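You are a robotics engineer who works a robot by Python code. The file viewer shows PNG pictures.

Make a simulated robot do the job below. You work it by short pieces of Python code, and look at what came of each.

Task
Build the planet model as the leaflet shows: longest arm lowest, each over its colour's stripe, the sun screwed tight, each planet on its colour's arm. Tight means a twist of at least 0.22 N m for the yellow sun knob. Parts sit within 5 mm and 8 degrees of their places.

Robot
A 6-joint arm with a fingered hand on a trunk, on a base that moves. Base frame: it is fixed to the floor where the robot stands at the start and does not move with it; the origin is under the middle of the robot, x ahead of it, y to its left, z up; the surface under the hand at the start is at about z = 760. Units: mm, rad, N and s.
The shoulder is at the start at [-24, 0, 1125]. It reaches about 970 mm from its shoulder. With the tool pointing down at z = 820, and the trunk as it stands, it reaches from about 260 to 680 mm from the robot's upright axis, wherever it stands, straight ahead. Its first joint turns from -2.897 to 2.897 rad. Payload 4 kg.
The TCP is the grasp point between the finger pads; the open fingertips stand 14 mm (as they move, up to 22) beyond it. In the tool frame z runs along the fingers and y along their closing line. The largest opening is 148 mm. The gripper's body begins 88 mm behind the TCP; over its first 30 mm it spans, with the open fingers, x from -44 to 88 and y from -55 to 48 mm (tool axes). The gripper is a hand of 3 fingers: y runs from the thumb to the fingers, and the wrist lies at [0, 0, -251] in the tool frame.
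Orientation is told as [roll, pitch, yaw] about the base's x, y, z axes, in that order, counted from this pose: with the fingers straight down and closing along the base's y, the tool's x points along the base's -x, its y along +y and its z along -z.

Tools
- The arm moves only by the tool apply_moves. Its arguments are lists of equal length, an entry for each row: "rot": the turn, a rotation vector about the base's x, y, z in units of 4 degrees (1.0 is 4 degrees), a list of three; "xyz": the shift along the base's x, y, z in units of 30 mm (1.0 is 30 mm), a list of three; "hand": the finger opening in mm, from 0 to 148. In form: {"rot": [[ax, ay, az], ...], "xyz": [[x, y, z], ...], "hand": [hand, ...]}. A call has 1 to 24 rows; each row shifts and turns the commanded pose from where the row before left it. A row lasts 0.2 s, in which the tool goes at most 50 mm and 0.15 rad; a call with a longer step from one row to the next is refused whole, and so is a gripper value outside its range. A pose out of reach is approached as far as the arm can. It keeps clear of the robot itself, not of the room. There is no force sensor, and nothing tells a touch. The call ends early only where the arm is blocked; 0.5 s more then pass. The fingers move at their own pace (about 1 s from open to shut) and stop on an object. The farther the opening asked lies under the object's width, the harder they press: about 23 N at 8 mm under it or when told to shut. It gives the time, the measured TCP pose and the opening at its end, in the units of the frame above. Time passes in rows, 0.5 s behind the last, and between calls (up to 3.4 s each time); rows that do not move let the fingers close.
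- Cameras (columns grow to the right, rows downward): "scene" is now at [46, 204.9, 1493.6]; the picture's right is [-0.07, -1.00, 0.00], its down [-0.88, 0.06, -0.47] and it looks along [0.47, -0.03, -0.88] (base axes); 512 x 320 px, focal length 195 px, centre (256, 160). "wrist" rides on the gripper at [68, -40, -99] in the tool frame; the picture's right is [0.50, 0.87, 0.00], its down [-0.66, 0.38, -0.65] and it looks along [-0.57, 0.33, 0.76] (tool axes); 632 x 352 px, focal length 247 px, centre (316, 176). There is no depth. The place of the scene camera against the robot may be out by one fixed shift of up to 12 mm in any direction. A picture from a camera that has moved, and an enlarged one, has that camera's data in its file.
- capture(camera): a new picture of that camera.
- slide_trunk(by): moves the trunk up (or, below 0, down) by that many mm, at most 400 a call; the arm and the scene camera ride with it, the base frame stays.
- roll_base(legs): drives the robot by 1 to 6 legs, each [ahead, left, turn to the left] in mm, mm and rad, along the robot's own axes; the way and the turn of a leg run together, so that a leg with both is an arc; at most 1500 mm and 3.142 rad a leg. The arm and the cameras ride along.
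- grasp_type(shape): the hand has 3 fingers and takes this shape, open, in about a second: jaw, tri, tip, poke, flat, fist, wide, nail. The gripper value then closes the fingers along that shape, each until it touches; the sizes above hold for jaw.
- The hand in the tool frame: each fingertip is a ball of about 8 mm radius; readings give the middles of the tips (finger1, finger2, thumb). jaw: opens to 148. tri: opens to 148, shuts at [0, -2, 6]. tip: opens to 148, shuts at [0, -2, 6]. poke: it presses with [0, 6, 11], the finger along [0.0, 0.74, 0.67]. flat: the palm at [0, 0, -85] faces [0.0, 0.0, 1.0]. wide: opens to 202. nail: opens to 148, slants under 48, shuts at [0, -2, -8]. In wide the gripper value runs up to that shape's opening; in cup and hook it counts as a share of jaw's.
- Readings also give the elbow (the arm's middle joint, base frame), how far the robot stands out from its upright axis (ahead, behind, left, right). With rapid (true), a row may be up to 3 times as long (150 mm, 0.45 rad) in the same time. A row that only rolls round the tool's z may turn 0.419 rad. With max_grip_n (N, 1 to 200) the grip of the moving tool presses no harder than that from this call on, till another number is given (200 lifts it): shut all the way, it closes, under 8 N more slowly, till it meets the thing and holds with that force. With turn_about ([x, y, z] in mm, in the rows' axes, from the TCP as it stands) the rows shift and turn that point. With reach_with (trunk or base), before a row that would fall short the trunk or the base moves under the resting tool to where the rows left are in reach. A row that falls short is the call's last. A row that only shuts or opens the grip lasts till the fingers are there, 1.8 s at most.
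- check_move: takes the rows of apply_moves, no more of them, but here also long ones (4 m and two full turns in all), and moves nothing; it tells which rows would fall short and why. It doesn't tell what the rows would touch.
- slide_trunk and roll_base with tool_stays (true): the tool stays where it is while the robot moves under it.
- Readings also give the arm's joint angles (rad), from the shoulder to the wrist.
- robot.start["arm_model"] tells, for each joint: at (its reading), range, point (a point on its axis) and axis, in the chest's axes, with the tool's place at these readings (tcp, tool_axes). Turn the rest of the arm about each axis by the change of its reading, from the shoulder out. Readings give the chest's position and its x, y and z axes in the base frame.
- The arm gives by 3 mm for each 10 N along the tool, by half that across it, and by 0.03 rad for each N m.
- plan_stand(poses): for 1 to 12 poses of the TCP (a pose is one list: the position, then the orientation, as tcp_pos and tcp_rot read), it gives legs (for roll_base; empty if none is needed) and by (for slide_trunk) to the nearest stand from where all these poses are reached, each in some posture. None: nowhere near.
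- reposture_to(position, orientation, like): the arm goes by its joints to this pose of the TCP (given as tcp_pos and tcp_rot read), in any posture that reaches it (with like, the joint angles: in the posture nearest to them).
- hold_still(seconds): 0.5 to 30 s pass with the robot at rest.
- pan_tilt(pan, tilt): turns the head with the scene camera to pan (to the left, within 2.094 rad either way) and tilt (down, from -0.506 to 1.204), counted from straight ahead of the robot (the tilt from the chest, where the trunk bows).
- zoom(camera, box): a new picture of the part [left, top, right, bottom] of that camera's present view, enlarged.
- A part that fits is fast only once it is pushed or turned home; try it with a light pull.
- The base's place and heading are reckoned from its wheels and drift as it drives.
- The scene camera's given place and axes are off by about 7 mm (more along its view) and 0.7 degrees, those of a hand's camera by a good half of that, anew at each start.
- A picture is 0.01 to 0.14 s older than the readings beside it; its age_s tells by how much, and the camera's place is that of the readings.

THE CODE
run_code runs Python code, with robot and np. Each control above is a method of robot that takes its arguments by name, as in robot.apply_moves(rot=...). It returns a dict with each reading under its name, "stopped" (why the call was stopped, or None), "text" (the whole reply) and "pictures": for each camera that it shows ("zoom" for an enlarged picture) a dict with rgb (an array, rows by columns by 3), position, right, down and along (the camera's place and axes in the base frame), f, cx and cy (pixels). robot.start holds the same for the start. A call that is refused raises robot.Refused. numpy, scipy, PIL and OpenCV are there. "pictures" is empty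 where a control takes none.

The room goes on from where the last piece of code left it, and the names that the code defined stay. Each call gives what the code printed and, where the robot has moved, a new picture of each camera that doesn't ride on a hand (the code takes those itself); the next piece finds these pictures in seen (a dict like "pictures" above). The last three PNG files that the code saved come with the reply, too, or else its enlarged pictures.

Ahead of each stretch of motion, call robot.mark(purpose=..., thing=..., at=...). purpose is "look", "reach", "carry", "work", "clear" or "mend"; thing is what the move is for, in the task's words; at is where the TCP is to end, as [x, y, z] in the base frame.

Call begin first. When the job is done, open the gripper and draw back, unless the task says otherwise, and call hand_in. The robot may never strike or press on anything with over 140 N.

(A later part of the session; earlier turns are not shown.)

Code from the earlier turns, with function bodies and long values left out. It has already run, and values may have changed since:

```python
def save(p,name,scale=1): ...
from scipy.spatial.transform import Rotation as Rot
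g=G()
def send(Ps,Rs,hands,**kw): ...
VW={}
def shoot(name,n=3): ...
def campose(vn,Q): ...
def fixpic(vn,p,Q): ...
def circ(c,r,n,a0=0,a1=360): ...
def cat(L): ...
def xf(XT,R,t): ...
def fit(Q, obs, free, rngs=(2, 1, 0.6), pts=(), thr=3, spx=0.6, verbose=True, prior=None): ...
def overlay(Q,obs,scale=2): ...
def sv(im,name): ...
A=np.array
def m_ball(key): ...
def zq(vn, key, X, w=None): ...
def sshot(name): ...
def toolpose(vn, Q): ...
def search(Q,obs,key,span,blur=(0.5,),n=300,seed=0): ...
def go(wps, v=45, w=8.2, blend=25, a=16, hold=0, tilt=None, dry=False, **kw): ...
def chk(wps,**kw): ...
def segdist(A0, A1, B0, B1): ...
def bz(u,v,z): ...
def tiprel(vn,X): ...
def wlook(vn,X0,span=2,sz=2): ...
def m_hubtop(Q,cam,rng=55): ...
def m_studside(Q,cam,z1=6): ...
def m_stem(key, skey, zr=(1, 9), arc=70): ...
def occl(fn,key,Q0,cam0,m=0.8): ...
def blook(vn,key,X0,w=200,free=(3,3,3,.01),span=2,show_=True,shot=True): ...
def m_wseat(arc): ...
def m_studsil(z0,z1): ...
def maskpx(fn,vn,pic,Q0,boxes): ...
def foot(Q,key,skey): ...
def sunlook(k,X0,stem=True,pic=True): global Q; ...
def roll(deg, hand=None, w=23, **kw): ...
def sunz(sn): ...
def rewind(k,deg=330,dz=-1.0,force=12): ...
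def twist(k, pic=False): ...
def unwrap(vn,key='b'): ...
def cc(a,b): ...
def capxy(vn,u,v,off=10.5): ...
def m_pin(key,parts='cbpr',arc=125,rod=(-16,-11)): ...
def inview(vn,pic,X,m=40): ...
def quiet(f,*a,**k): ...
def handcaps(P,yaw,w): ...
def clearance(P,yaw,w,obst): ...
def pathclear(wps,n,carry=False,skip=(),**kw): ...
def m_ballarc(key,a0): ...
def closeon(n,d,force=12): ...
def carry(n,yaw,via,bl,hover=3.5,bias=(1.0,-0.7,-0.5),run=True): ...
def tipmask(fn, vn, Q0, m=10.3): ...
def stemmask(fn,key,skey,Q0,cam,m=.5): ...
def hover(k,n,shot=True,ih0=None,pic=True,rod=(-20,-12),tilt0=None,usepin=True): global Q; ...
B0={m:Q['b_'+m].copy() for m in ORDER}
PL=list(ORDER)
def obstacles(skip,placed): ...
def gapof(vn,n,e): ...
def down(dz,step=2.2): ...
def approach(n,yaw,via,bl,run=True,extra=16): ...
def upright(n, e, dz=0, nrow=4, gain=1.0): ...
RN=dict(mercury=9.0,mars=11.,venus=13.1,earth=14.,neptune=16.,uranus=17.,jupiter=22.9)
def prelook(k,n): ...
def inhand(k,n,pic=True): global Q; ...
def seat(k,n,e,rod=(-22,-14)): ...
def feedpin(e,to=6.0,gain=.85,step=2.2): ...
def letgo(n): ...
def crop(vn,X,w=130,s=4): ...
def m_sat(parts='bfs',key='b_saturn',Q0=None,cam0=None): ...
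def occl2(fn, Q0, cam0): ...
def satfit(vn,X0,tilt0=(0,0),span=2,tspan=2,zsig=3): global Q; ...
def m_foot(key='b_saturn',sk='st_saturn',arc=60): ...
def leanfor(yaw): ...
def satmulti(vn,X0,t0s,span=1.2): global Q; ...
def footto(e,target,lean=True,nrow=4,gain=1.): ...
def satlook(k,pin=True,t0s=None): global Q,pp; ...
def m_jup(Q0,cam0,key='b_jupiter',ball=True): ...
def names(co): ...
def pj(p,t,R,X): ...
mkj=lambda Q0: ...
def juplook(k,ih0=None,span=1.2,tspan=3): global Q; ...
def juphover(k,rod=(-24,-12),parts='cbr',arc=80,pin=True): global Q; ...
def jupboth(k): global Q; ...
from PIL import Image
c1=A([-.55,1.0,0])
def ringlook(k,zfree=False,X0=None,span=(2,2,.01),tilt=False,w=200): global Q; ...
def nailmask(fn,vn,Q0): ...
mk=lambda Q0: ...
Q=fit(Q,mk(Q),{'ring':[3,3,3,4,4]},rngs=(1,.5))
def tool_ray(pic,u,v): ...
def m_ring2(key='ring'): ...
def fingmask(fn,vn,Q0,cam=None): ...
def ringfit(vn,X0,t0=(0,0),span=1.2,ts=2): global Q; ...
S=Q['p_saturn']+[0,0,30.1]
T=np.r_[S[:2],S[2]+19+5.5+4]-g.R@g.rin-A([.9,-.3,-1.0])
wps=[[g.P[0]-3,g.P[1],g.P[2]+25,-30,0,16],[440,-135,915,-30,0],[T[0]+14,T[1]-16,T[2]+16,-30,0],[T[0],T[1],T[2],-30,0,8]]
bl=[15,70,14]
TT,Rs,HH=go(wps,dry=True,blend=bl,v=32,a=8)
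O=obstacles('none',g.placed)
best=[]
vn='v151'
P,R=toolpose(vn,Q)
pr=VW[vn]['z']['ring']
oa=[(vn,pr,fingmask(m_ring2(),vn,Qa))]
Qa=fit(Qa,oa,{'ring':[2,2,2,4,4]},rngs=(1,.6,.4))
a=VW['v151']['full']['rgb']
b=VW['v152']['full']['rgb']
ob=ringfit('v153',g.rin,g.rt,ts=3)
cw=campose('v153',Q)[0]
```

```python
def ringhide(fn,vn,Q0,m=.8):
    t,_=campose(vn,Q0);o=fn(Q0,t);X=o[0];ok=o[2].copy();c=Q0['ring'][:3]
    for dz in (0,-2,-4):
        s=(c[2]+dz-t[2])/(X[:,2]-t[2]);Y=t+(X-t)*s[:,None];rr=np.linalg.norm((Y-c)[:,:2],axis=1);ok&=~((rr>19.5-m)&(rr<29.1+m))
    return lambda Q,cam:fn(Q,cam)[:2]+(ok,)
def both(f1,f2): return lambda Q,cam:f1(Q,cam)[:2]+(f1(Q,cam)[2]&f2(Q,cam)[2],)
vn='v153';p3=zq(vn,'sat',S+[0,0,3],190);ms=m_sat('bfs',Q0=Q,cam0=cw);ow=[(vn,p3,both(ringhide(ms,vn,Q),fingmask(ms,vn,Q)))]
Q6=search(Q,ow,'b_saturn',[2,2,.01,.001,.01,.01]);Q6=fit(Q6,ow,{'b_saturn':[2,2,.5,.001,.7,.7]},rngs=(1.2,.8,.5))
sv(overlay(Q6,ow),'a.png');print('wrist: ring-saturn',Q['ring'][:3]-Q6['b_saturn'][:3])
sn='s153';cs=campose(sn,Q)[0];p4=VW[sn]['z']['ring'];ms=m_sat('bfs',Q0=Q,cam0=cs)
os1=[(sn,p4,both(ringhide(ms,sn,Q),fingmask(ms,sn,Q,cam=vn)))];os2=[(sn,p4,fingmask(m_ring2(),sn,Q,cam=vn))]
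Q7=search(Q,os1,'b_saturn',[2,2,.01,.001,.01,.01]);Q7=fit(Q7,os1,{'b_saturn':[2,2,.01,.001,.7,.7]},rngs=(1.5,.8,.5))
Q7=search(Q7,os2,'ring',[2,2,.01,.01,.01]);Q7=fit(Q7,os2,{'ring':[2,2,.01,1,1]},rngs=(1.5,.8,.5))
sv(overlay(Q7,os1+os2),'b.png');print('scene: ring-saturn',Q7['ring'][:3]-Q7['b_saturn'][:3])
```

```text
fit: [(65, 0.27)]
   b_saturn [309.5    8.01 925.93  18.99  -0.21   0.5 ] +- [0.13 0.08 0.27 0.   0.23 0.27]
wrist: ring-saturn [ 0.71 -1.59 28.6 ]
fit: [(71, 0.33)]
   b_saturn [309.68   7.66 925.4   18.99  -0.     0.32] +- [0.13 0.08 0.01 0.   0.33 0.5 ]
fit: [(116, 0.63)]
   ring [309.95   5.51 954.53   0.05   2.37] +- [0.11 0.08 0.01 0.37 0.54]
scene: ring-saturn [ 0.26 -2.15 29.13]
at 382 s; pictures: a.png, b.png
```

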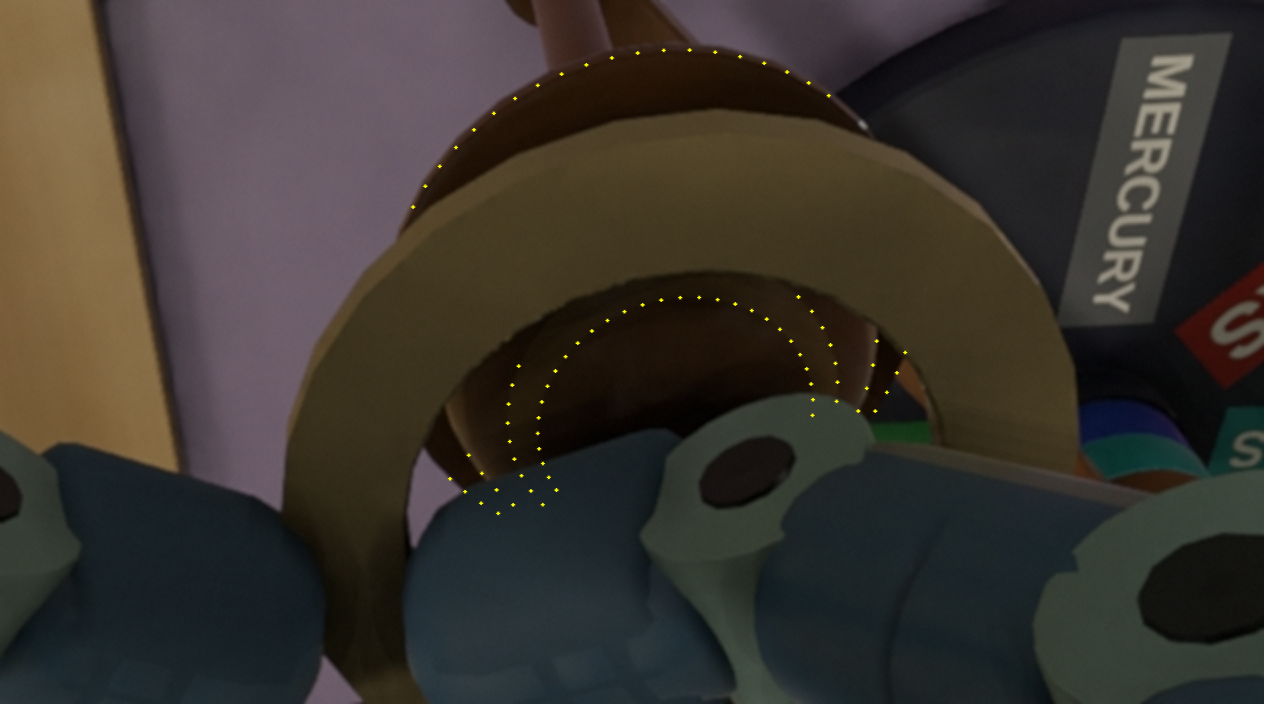

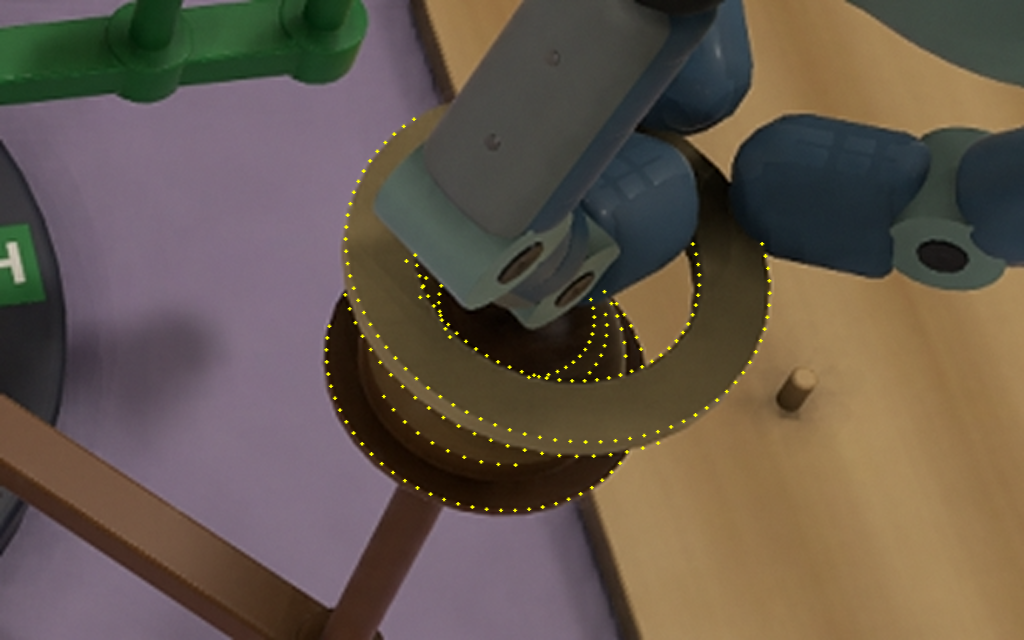

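```python
P0=g.P.copy();d=A([-.5,1.5,-7.8])
send([P0+d*A([min(1,2*s),min(1,2*s),s]) for s in (.3,.7,1)],[g.R]*3,[0]*3)
vn='v154';shoot(vn,0);Q['n_'+vn]=np.zeros(6)
ob=ringfit(vn,g.rin,g.rt,ts=2);cw=campose(vn,Q)[0];Q['b_saturn']=Q6['b_saturn'].copy()
p3=zq(vn,'sat',S+[0,0,3],190);ms=m_sat('bfs',Q0=Q,cam0=cw);ow=[(vn,p3,both(ringhide(ms,vn,Q),fingmask(ms,vn,Q)))]
Q6=search(Q,ow,'b_saturn',[2,2,.01,.001,.01,.01]);Q6=fit(Q6,ow,{'b_saturn':[2,2,.5,.001,.7,.7]},rngs=(1.2,.8,.5))
sv(overlay(Q6,ow),'a.png');print('wrist: ring-saturn',Q['ring'][:3]-Q6['b_saturn'][:3])
sshot('s154');Q['n_s154']=np.zeros(6);save(zq('s154','ring',S+[0,0,10],60),'c.png',3)
```

```text
t 382.6 tcp [323.5, -15.8, 944.4] [0.002, 0.0, -0.526] err [ 1.33 -0.18 -0.11] w 8.9 stop None
   tips [[10.0, 6.2, -8.5], [-10.7, 6.5, -8.4], [0.4, -12.3, -7.8]] q [-0.115, -0.213, 0.0, 2.227, -0.026, 0.93, -0.927] chest [-37.9, -45.7, 1002.2] xy [31.7, -44.5, -0.012]
fit: [(78, 0.47)]
   ring [308.5    7.15 945.29   2.27  -1.75] +- [0.12 0.08 0.27 0.63 0.34]
ring in tool [23.98 13.6  -1.81] tilt [ 2.27 -1.75] tool-cmd [ 0.22 -1.04 -1.1 ]
fit: [(49, 0.29)]
   b_saturn [308.58   7.64 925.59  18.99  -0.15   0.57] +- [0.24 0.09 0.31 0.   0.27 0.5 ]
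wrist: ring-saturn [-0.08 -0.49 19.7 ]
at 383 s; pictures: scene, a.png, c.png
```

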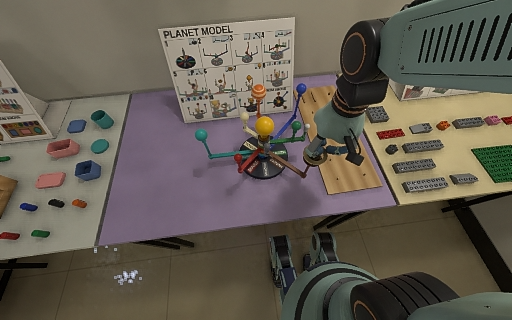

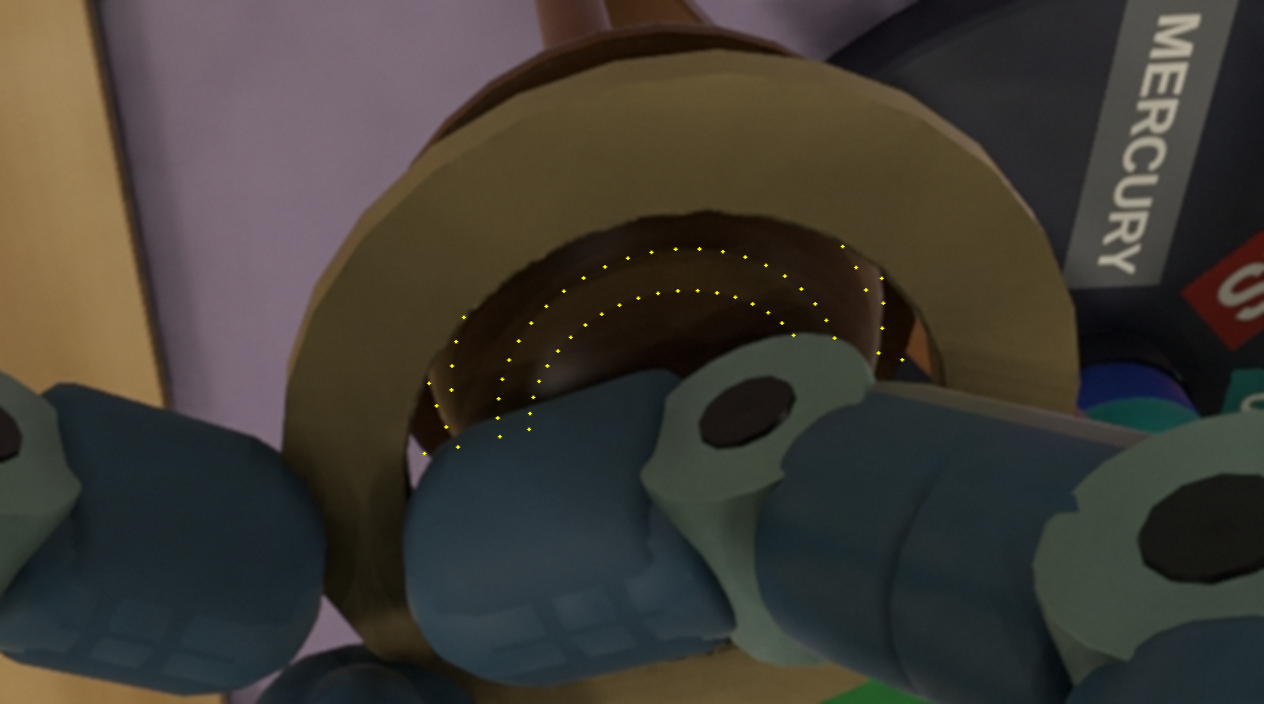

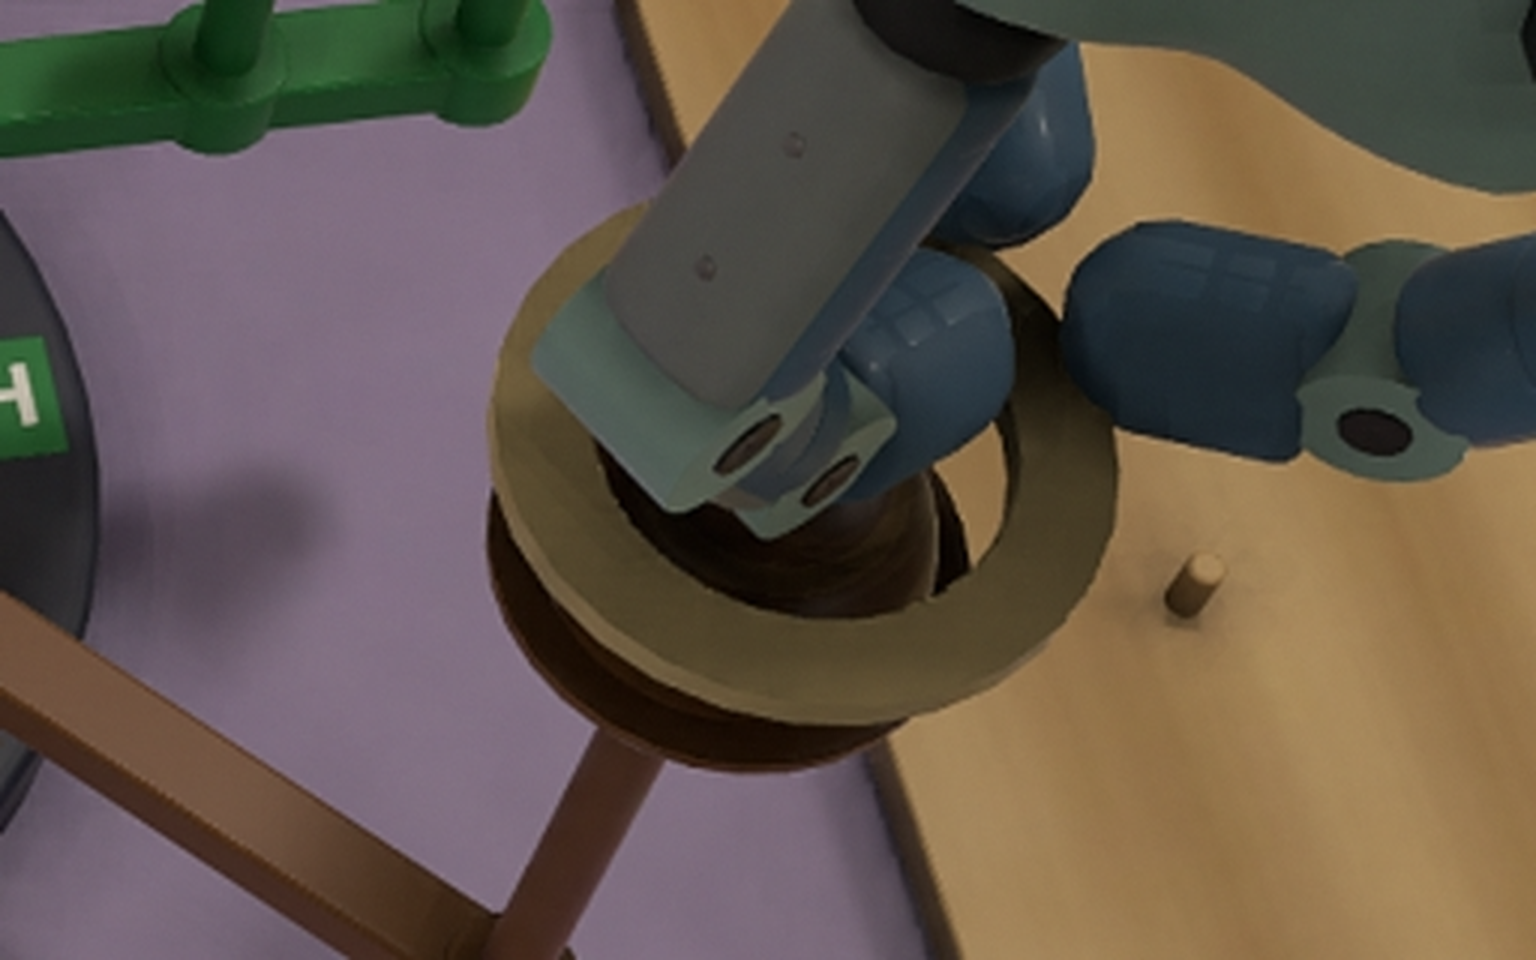

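```python
robot.mark(purpose='clear',thing='ring',at=[float(v) for v in g.P])
send([g.P]*2,[g.R]*2,[19]*2)
vn='v155';shoot(vn,0);Q['n_'+vn]=np.zeros(6);save(zq(vn,'sat',S+[0,0,3],200),'a.png',2)
sshot('s155');Q['n_s155']=np.zeros(6);save(zq('s155','ring',S+[0,0,10],60),'c.png',3)
```

```text
t 383.8 tcp [323.6, -15.6, 944.5] [0.002, 0.0, -0.526] err [ 1.43  0.02 -0.01] w 18.5 stop None
   tips [[15.0, 7.6, -7.5], [-15.0, 8.6, -8.4], [-0.6, -17.2, -8.2]] q [-0.117, -0.213, 0.0, 2.225, -0.026, 0.93, -0.925] chest [-37.9, -45.7, 1002.2] xy [31.7, -44.5, -0.012]
at 384 s; pictures: scene, a.png, c.png
```

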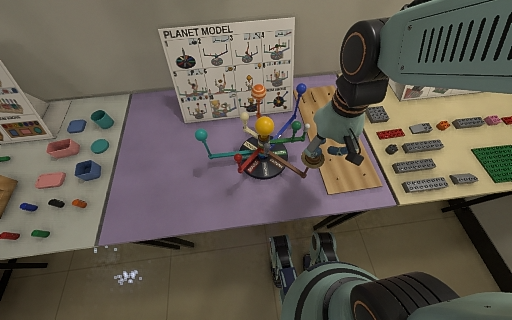

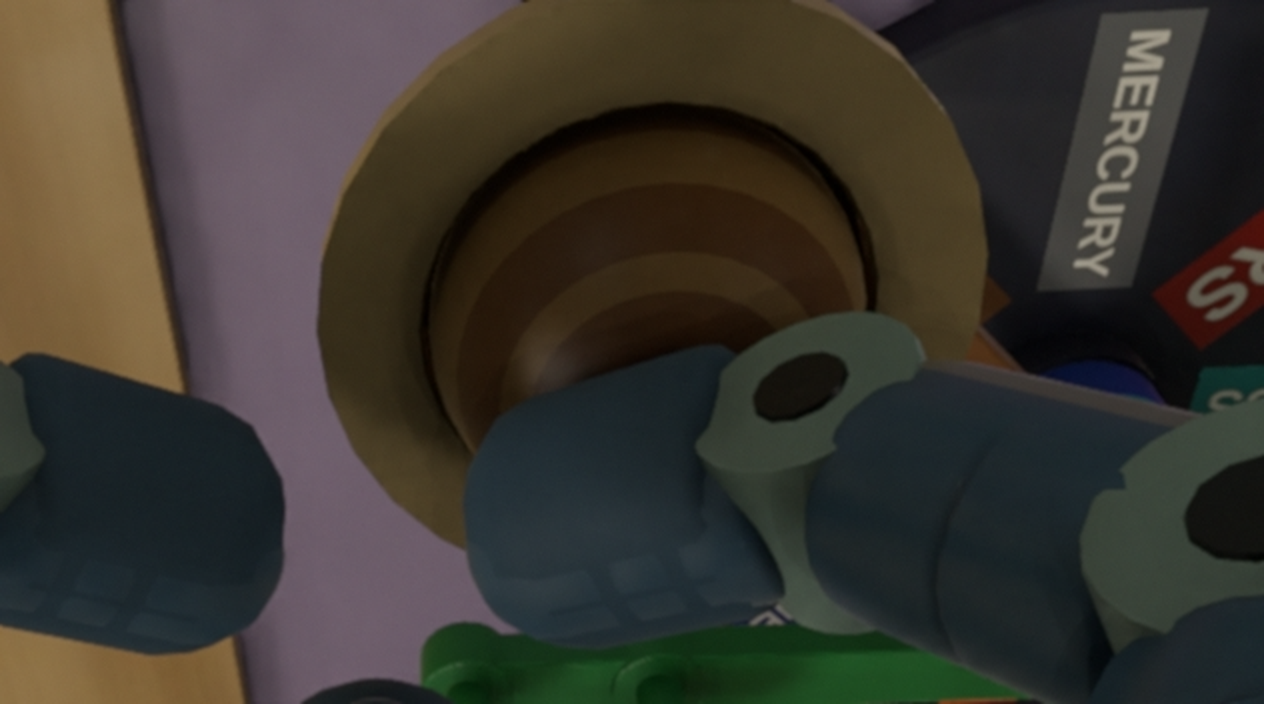

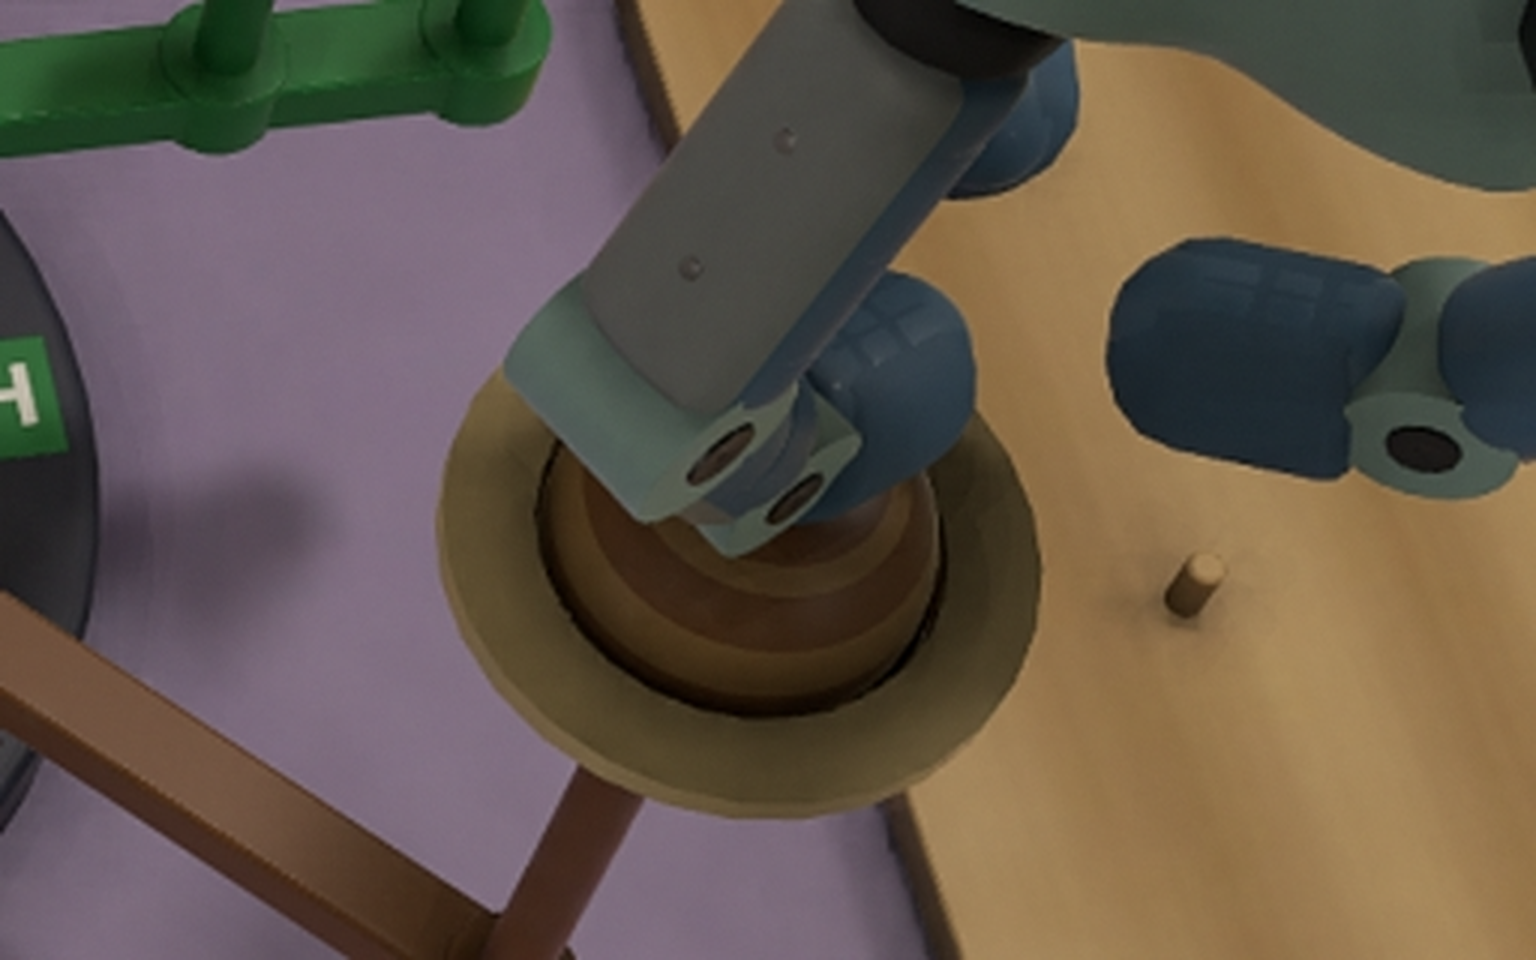

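```python
wps=[[g.P[0]+2,g.P[1]-4,g.P[2]+35,-30,19,25],[360,-130,1050,-30,148]]
robot.mark(purpose='clear',thing='ring',at=[360.,-130.,1050.])
chk(wps,blend=12);go(wps,blend=12,hold=1)
sshot('s156');Q['n_s156']=np.zeros(6);shoot('v156',0);Q['n_v156']=np.zeros(6)
p=robot.zoom(camera='scene',box=[180,70,345,190])['pictures']['zoom'];save(p,'a.png',3)
save(zq('s156','ring',S,50),'b.png',2);save(VW['v156']['full'],'c.png',2)
```

```text
7 every row is in reach
t 385.8 tcp [360.9, -129.4, 1049.0] [0.004, 0.0, -0.526] err [ 0.9  0.6 -1. ] w 147.1 stop None
   tips [[71.4, 41.7, 6.1], [-71.7, 40.7, 6.1], [0.3, -82.3, 6.2]] q [0.262, -0.194, 0.0, 1.883, 0.056, 1.26, -1.33] chest [-38.0, -45.7, 1002.2] xy [31.7, -44.5, -0.012]
at 386 s; pictures: scene, a.png, b.png, c.png
```

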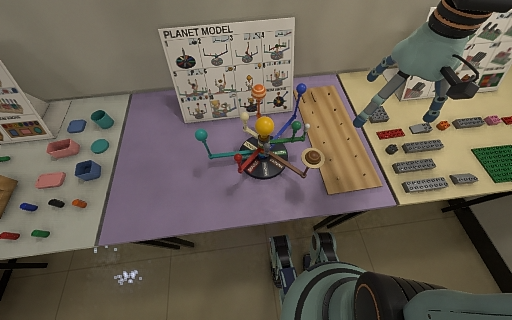

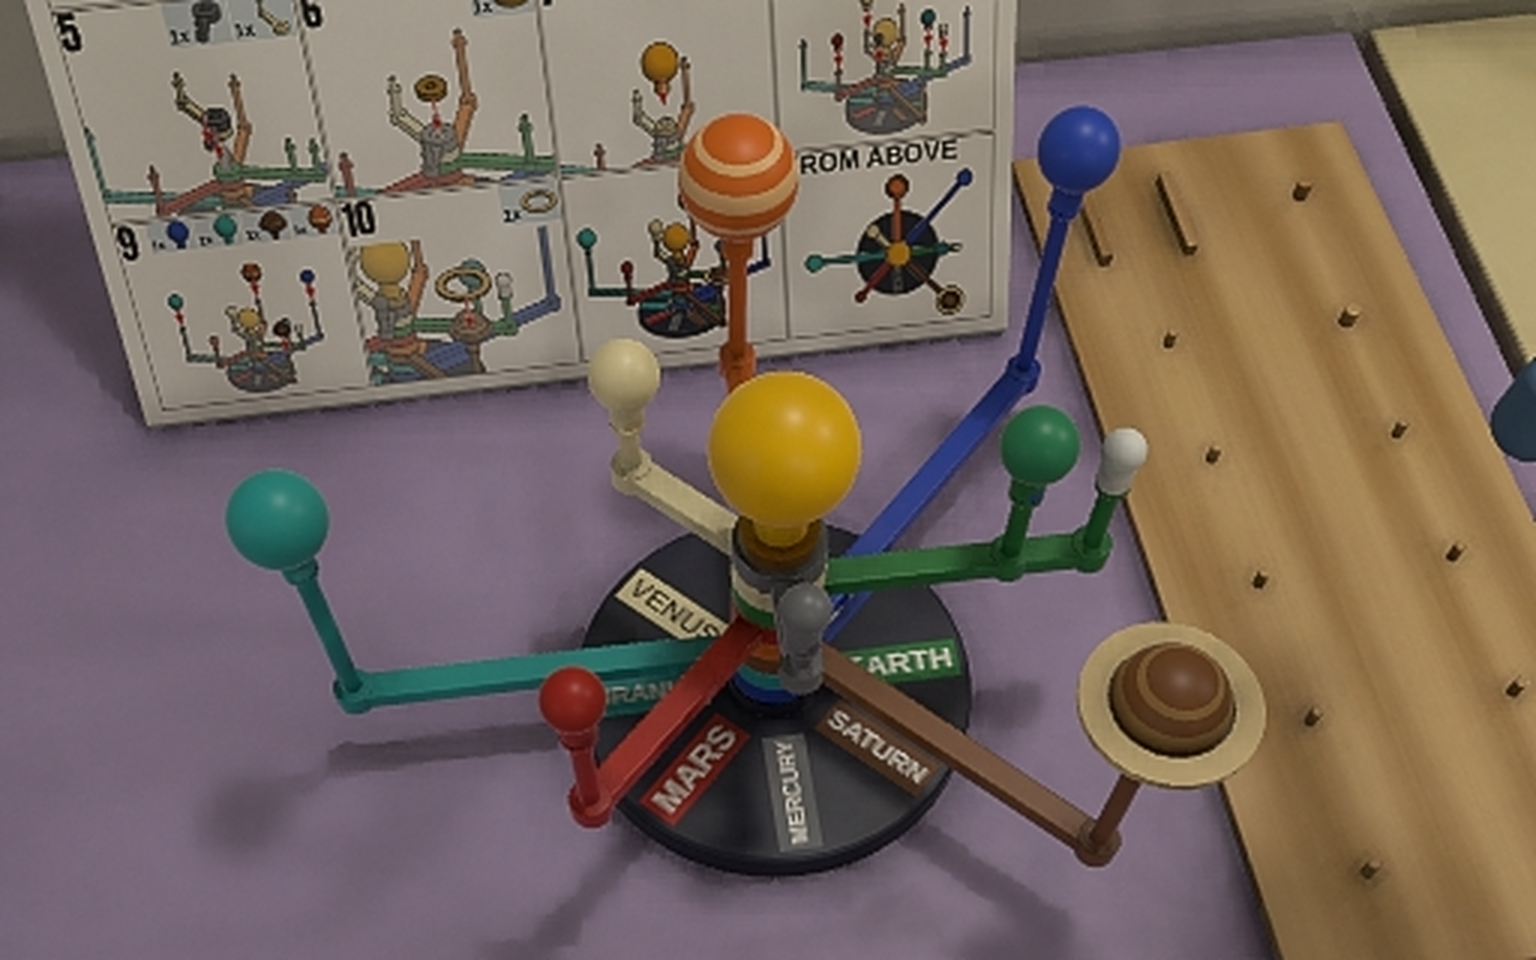

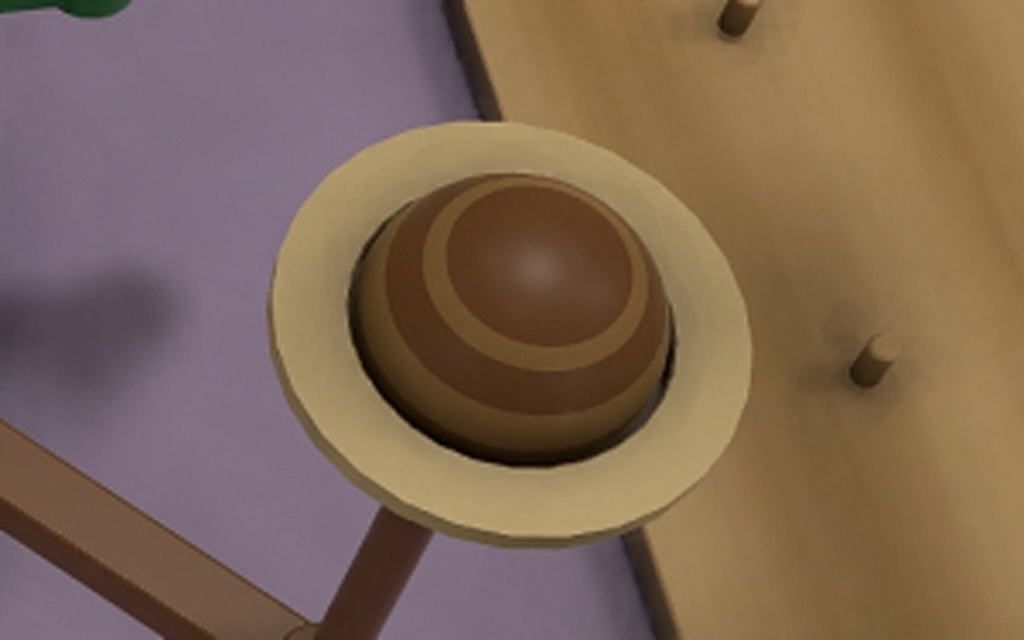

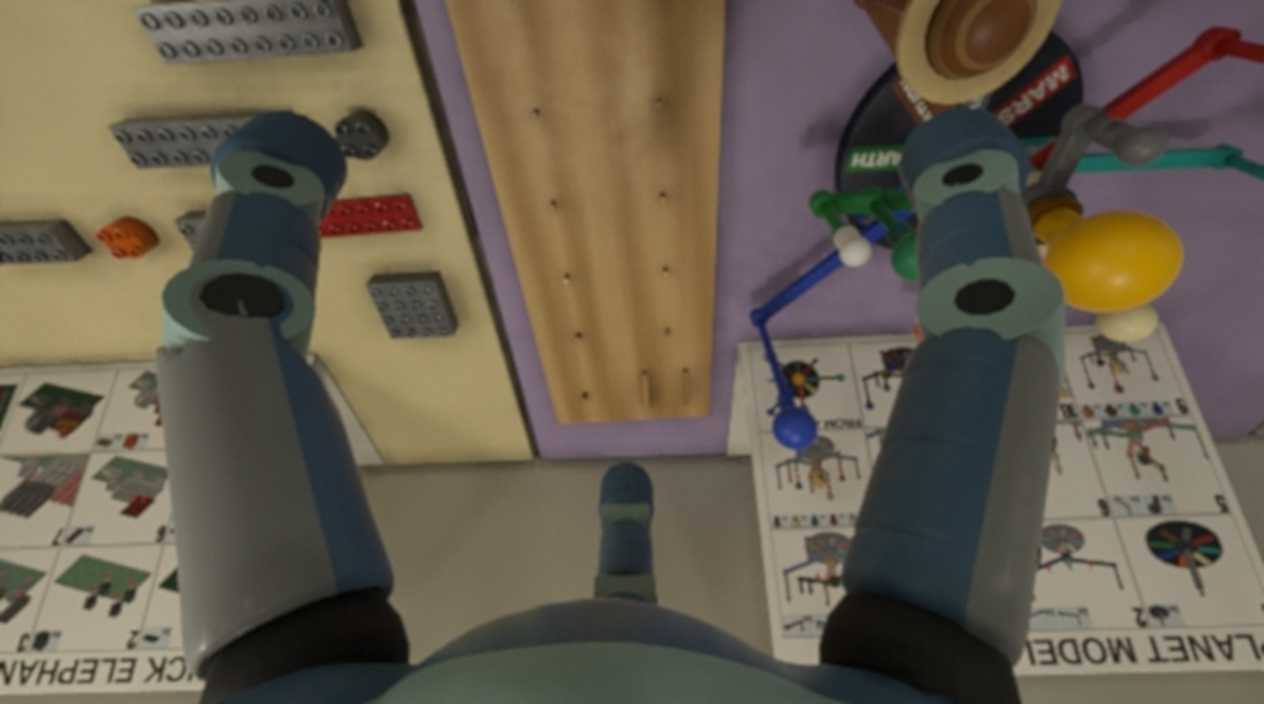

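```python
sn='s156';cs=campose(sn,Q)[0];p4=VW[sn]['z']['ring']
Q8=dict(Q);Q8['b_saturn']=np.r_[S,18.99,0,0];Q8['ring']=np.r_[S+[0,0,2.2],0,0]
ms0=m_sat('bs',Q0=Q8,cam0=cs);X_=ms0(Q8,cs)[0];ms=lambda Q,cam:ms0(Q,cam)[:2]+(ms0(Q,cam)[2]&(X_[:,2]>S[2]+3),)
mr0=m_ring2();Xr=mr0(Q8,cs)[0];dr=Xr-cs;dr/=np.linalg.norm(dr,axis=1)[:,None];hid=(np.linalg.norm(np.cross(dr,S-cs),axis=1)<20)&(((Xr-S)*dr).sum(1)>0)
mr=lambda Q,cam:mr0(Q,cam)[:2]+(~hid,)
Q8=search(Q8,[(sn,p4,ms)],'b_saturn',[2,2,.01,.001,.01,.01]);Q8=fit(Q8,[(sn,p4,ms)],{'b_saturn':[2,2,.01,.001,2,2]},rngs=(1.5,.8,.5))
Q8=search(Q8,[(sn,p4,mr)],'ring',[2,2,.01,1,1]);Q8=fit(Q8,[(sn,p4,mr)],{'ring':[2,2,.01,4,4]},rngs=(1.5,.8,.5))
print('ring-saturn (z set for lying on flange)',Q8['ring'][:3]-Q8['b_saturn'][:3],'ring tilt',Q8['ring'][3:]);sv(overlay(Q8,[(sn,p4,ms),(sn,p4,mr)]),'a.png')
tiles=[]
for k_ in PL:
    c=Q['p_'+k_]+[0,0,Q['st_'+k_][1]];r_=RN.get(k_,B0[k_][3]);Q8['bb']=np.r_[c,r_];p_=zq(sn,'f'+k_,c-[0,0,10],42)
    if k_!='saturn':
        o_=[(sn,p_,m_ball('bb'))];Q9=search(Q8,o_,'bb',[3,3,.01,.01]);Q9=quiet(fit,Q9,o_,{'bb':[3,3,.01,.3]},rngs=(1.5,.8,.5));dv=Q9['bb'][:3]-c
    else: dv=Q8['b_saturn'][:3]-c
    a_=Q['p_'+k_][:2]-A([413.6,118.2]);print(k_,'off seated place',np.round(dv,1),'az',round(np.degrees(np.arctan2(a_[1],a_[0])),1),'r',round(np.hypot(*a_),1));tiles.append(p_['rgb'])
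Image.fromarray(np.vstack([np.hstack(tiles[i:i+3]) for i in (0,3,6)])).save('b.png')
# disc seen from above, with the arms' directions drawn on it
import cv2
pd=zq(sn,'disc',A([413.6,118.2,772]),75);pdf=fixpic(sn,pd,Q);gx,gy=np.meshgrid(np.arange(100,-100,-.2),np.arange(100,-100,-.2),indexing='ij')
zt=Q['disc'][2] if 'disc' in Q else 772;print('disc',Q.get('disc'))
Xg=np.stack([413.6+gx,118.2+gy,np.full_like(gx,zt)],-1)-A(pdf['position']);uu=pdf['cx']+pdf['f']*(Xg@A(pdf['right']))/(Xg@A(pdf['along']));vv=pdf['cy']+pdf['f']*(Xg@A(pdf['down']))/(Xg@A(pdf['along']))
top=cv2.remap(np.ascontiguousarray(pd['rgb']),uu.astype('f4'),vv.astype('f4'),cv2.INTER_CUBIC)
for k_ in PL:
    a_=Q['p_'+k_][:2]-A([413.6,118.2]);a_/=np.linalg.norm(a_);cv2.line(top,(500,500),(int(500-a_[1]*480),int(500-a_[0]*480)),(255,255,0),1,cv2.LINE_AA)
Image.fromarray(top).save('c.png')
```

```text
fit: [(149, 0.11)]
   b_saturn [309.87   7.58 925.4   18.99   0.07   0.27] +- [0.09 0.09 0.01 0.   0.35 0.33]
fit: [(152, 0.8)]
   ring [309.35   7.67 927.6    0.44   0.95] +- [0.05 0.05 0.01 0.27 0.23]
ring-saturn (z set for lying on flange) [-0.53  0.09  2.2 ] ring tilt [0.44 0.95]
moon off seated place [ 0.2  0.3 -0. ] az -87.8 r 122.2
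mars off seated place [1.3 0.7 0. ] az 137.5 r 112.2
earth off seated place [0.4 0.1 0. ] az -87.9 r 90.2
venus off seated place [ 0.  -0.1  0. ] az 47.7 r 71.2
mercury off seated place [0.1 0.5 0. ] az -177.2 r 52.3
neptune off seated place [ 0.2  0.2 -0. ] az -42.7 r 191.8
uranus off seated place [ 0.4  0.8 -0. ] az 92.6 r 171.7
saturn off seated place [-0.3  1.3  0. ] az -132.7 r 152.4
jupiter off seated place [-0.3 -0.6  0. ] az 2.0 r 130.8
disc [412.99 117.99 776.14   2.42]
at 386 s; pictures: a.png, b.png, c.png
```

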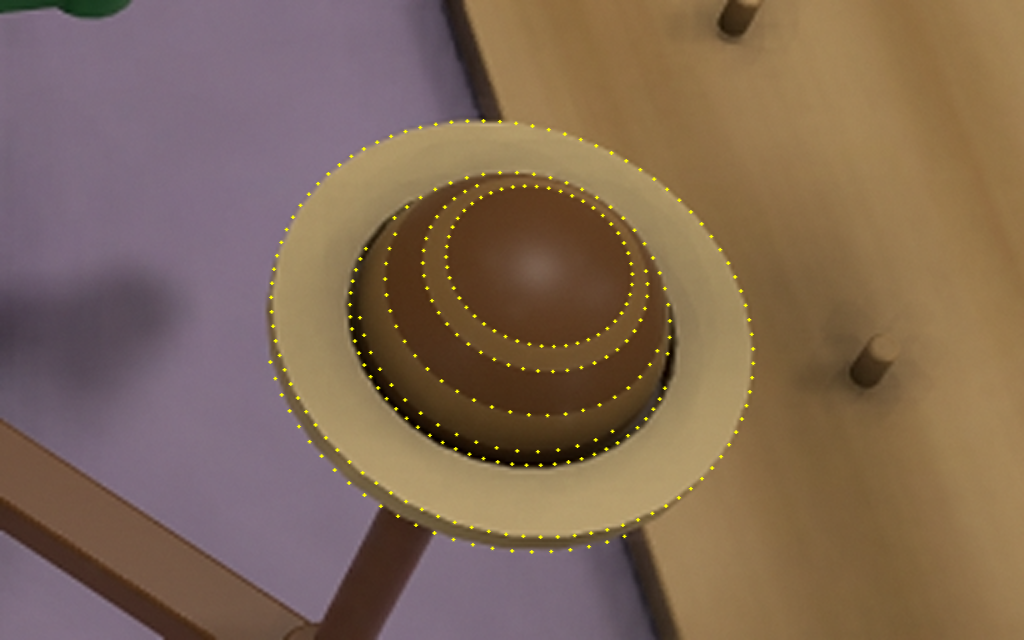

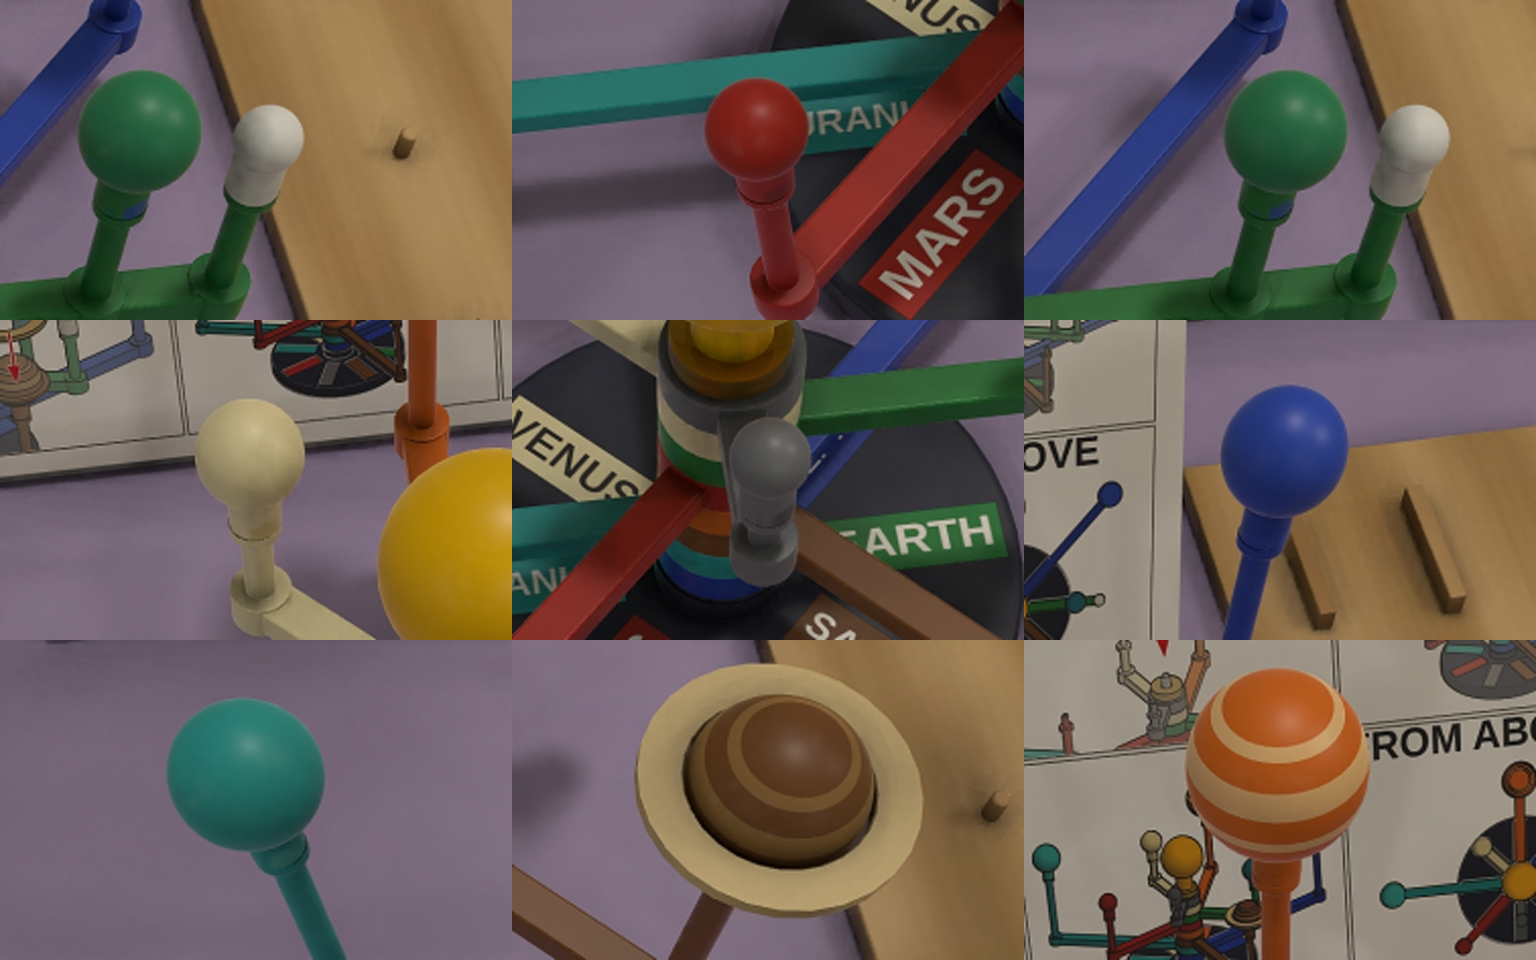

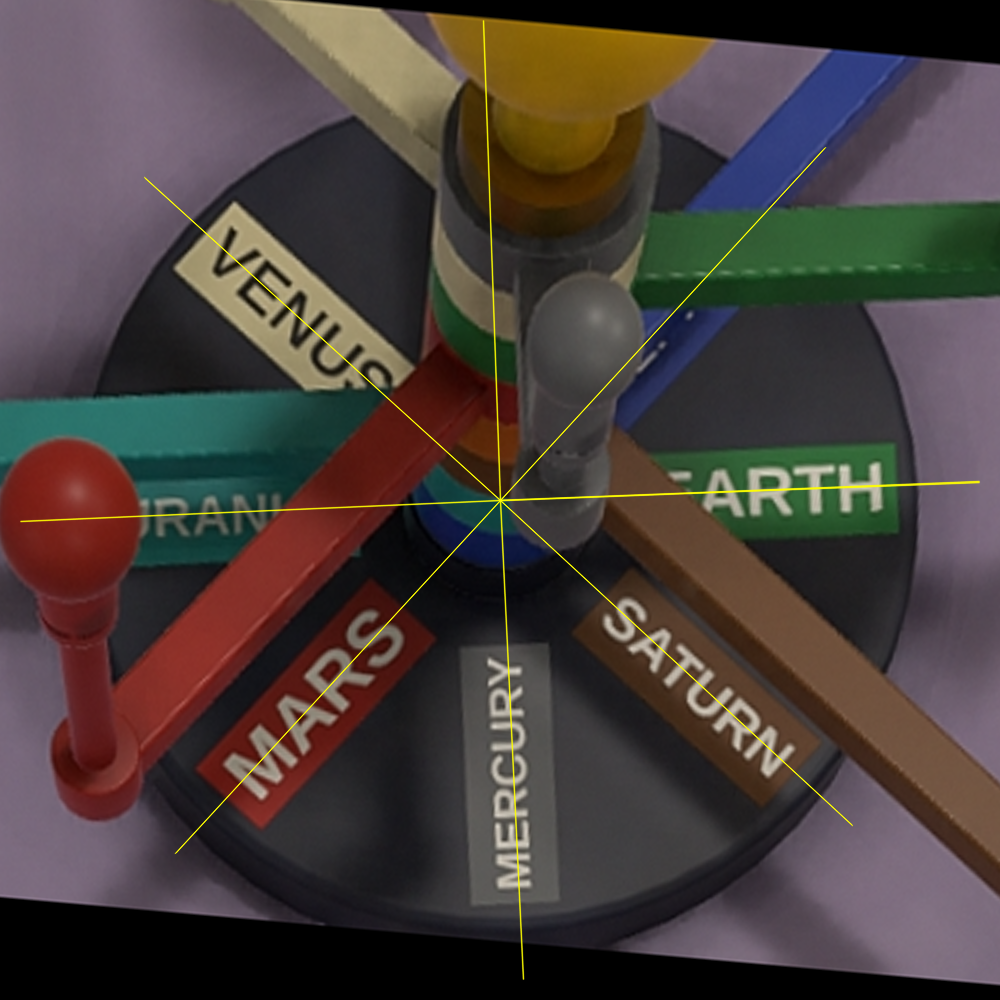

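```python
p0=robot.start['pictures']['scene'];pn=VW['s156']['full']
def topview(p,z=765):
    gx,gy=np.meshgrid(np.arange(800,180,-1.),np.arange(900,-750,-1.),indexing='ij');X=np.stack([gx,gy,np.full_like(gx,z)],-1)-A(p['position'])
    u=p['cx']+p['f']*(X@A(p['right']))/(X@A(p['along']));v=p['cy']+p['f']*(X@A(p['down']))/(X@A(p['along']))
    return cv2.remap(np.ascontiguousarray(p['rgb']),u.astype('f4'),v.astype('f4'),cv2.INTER_CUBIC)
Image.fromarray(np.vstack([topview(p0),topview(pn)])).save('a.png')
```

```text
at 386 s; pictures: a.png
```

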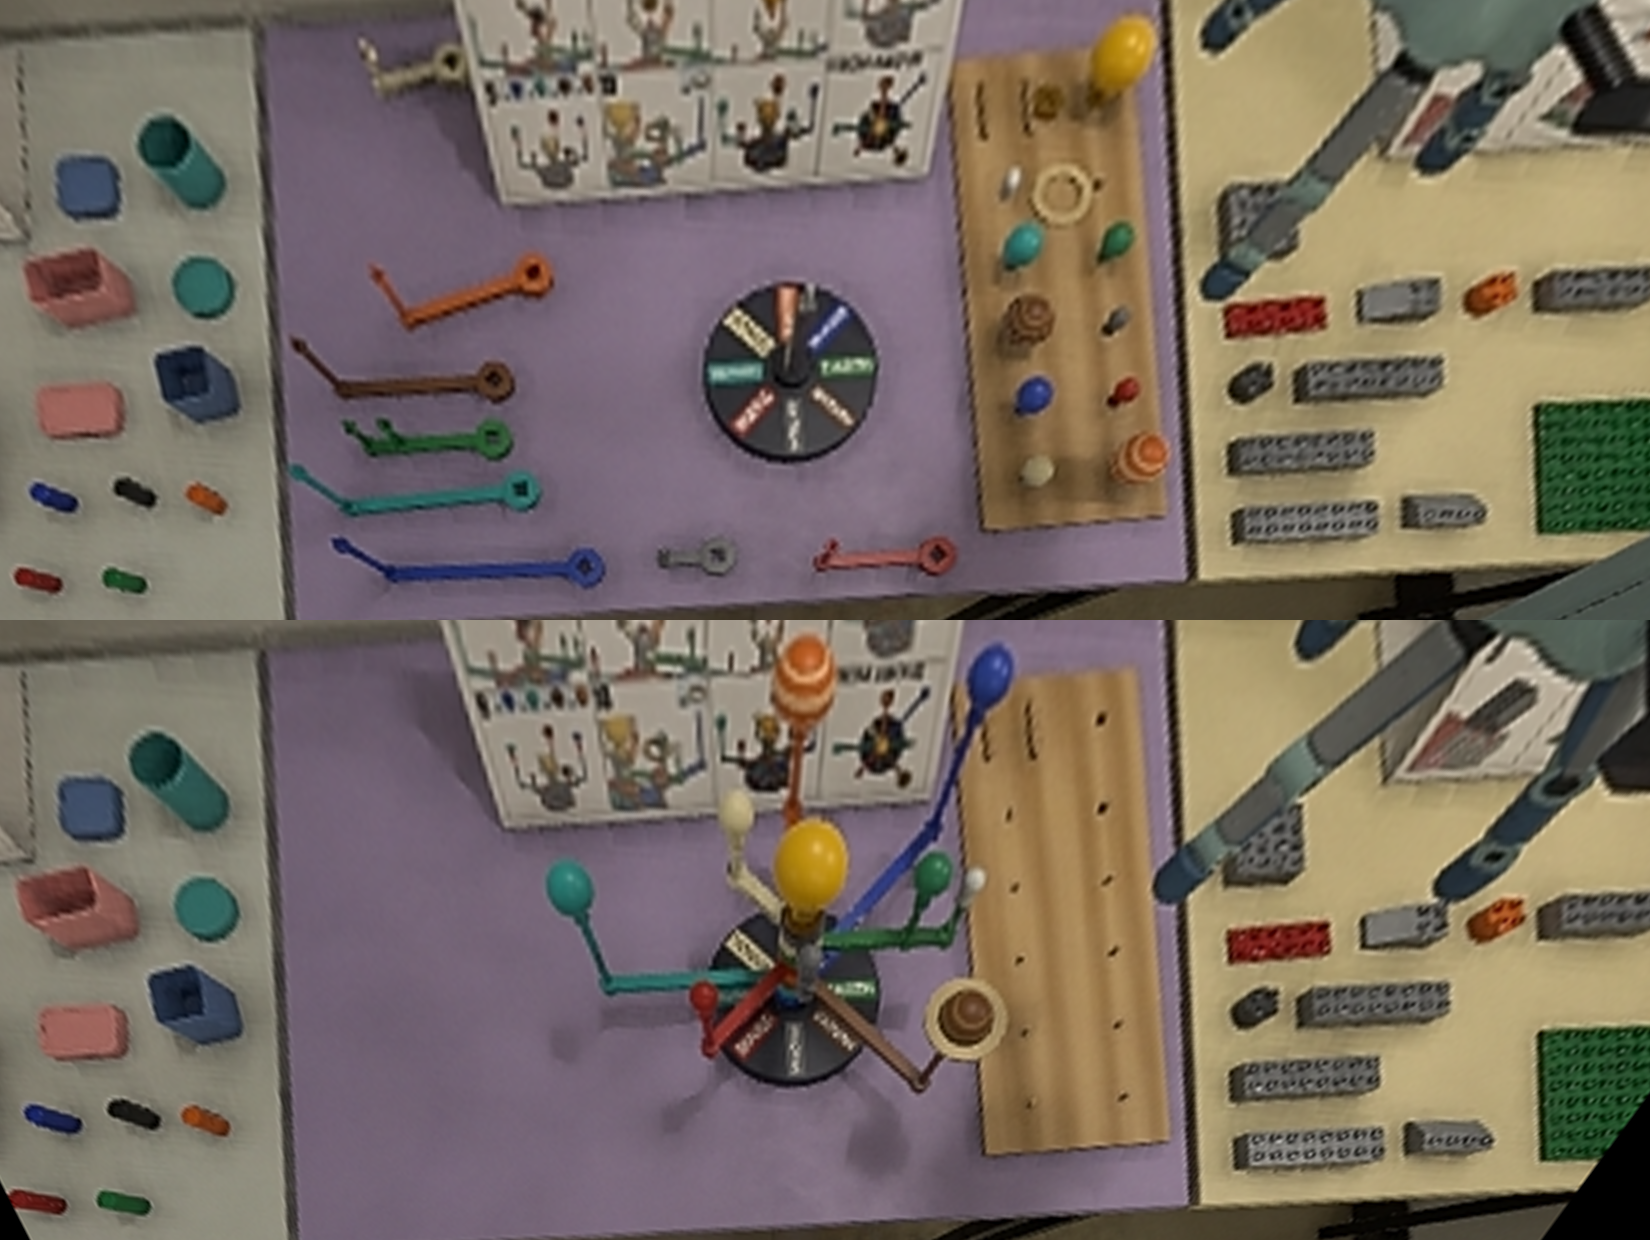

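Request:
hand_in()

```text
Handed in.
```

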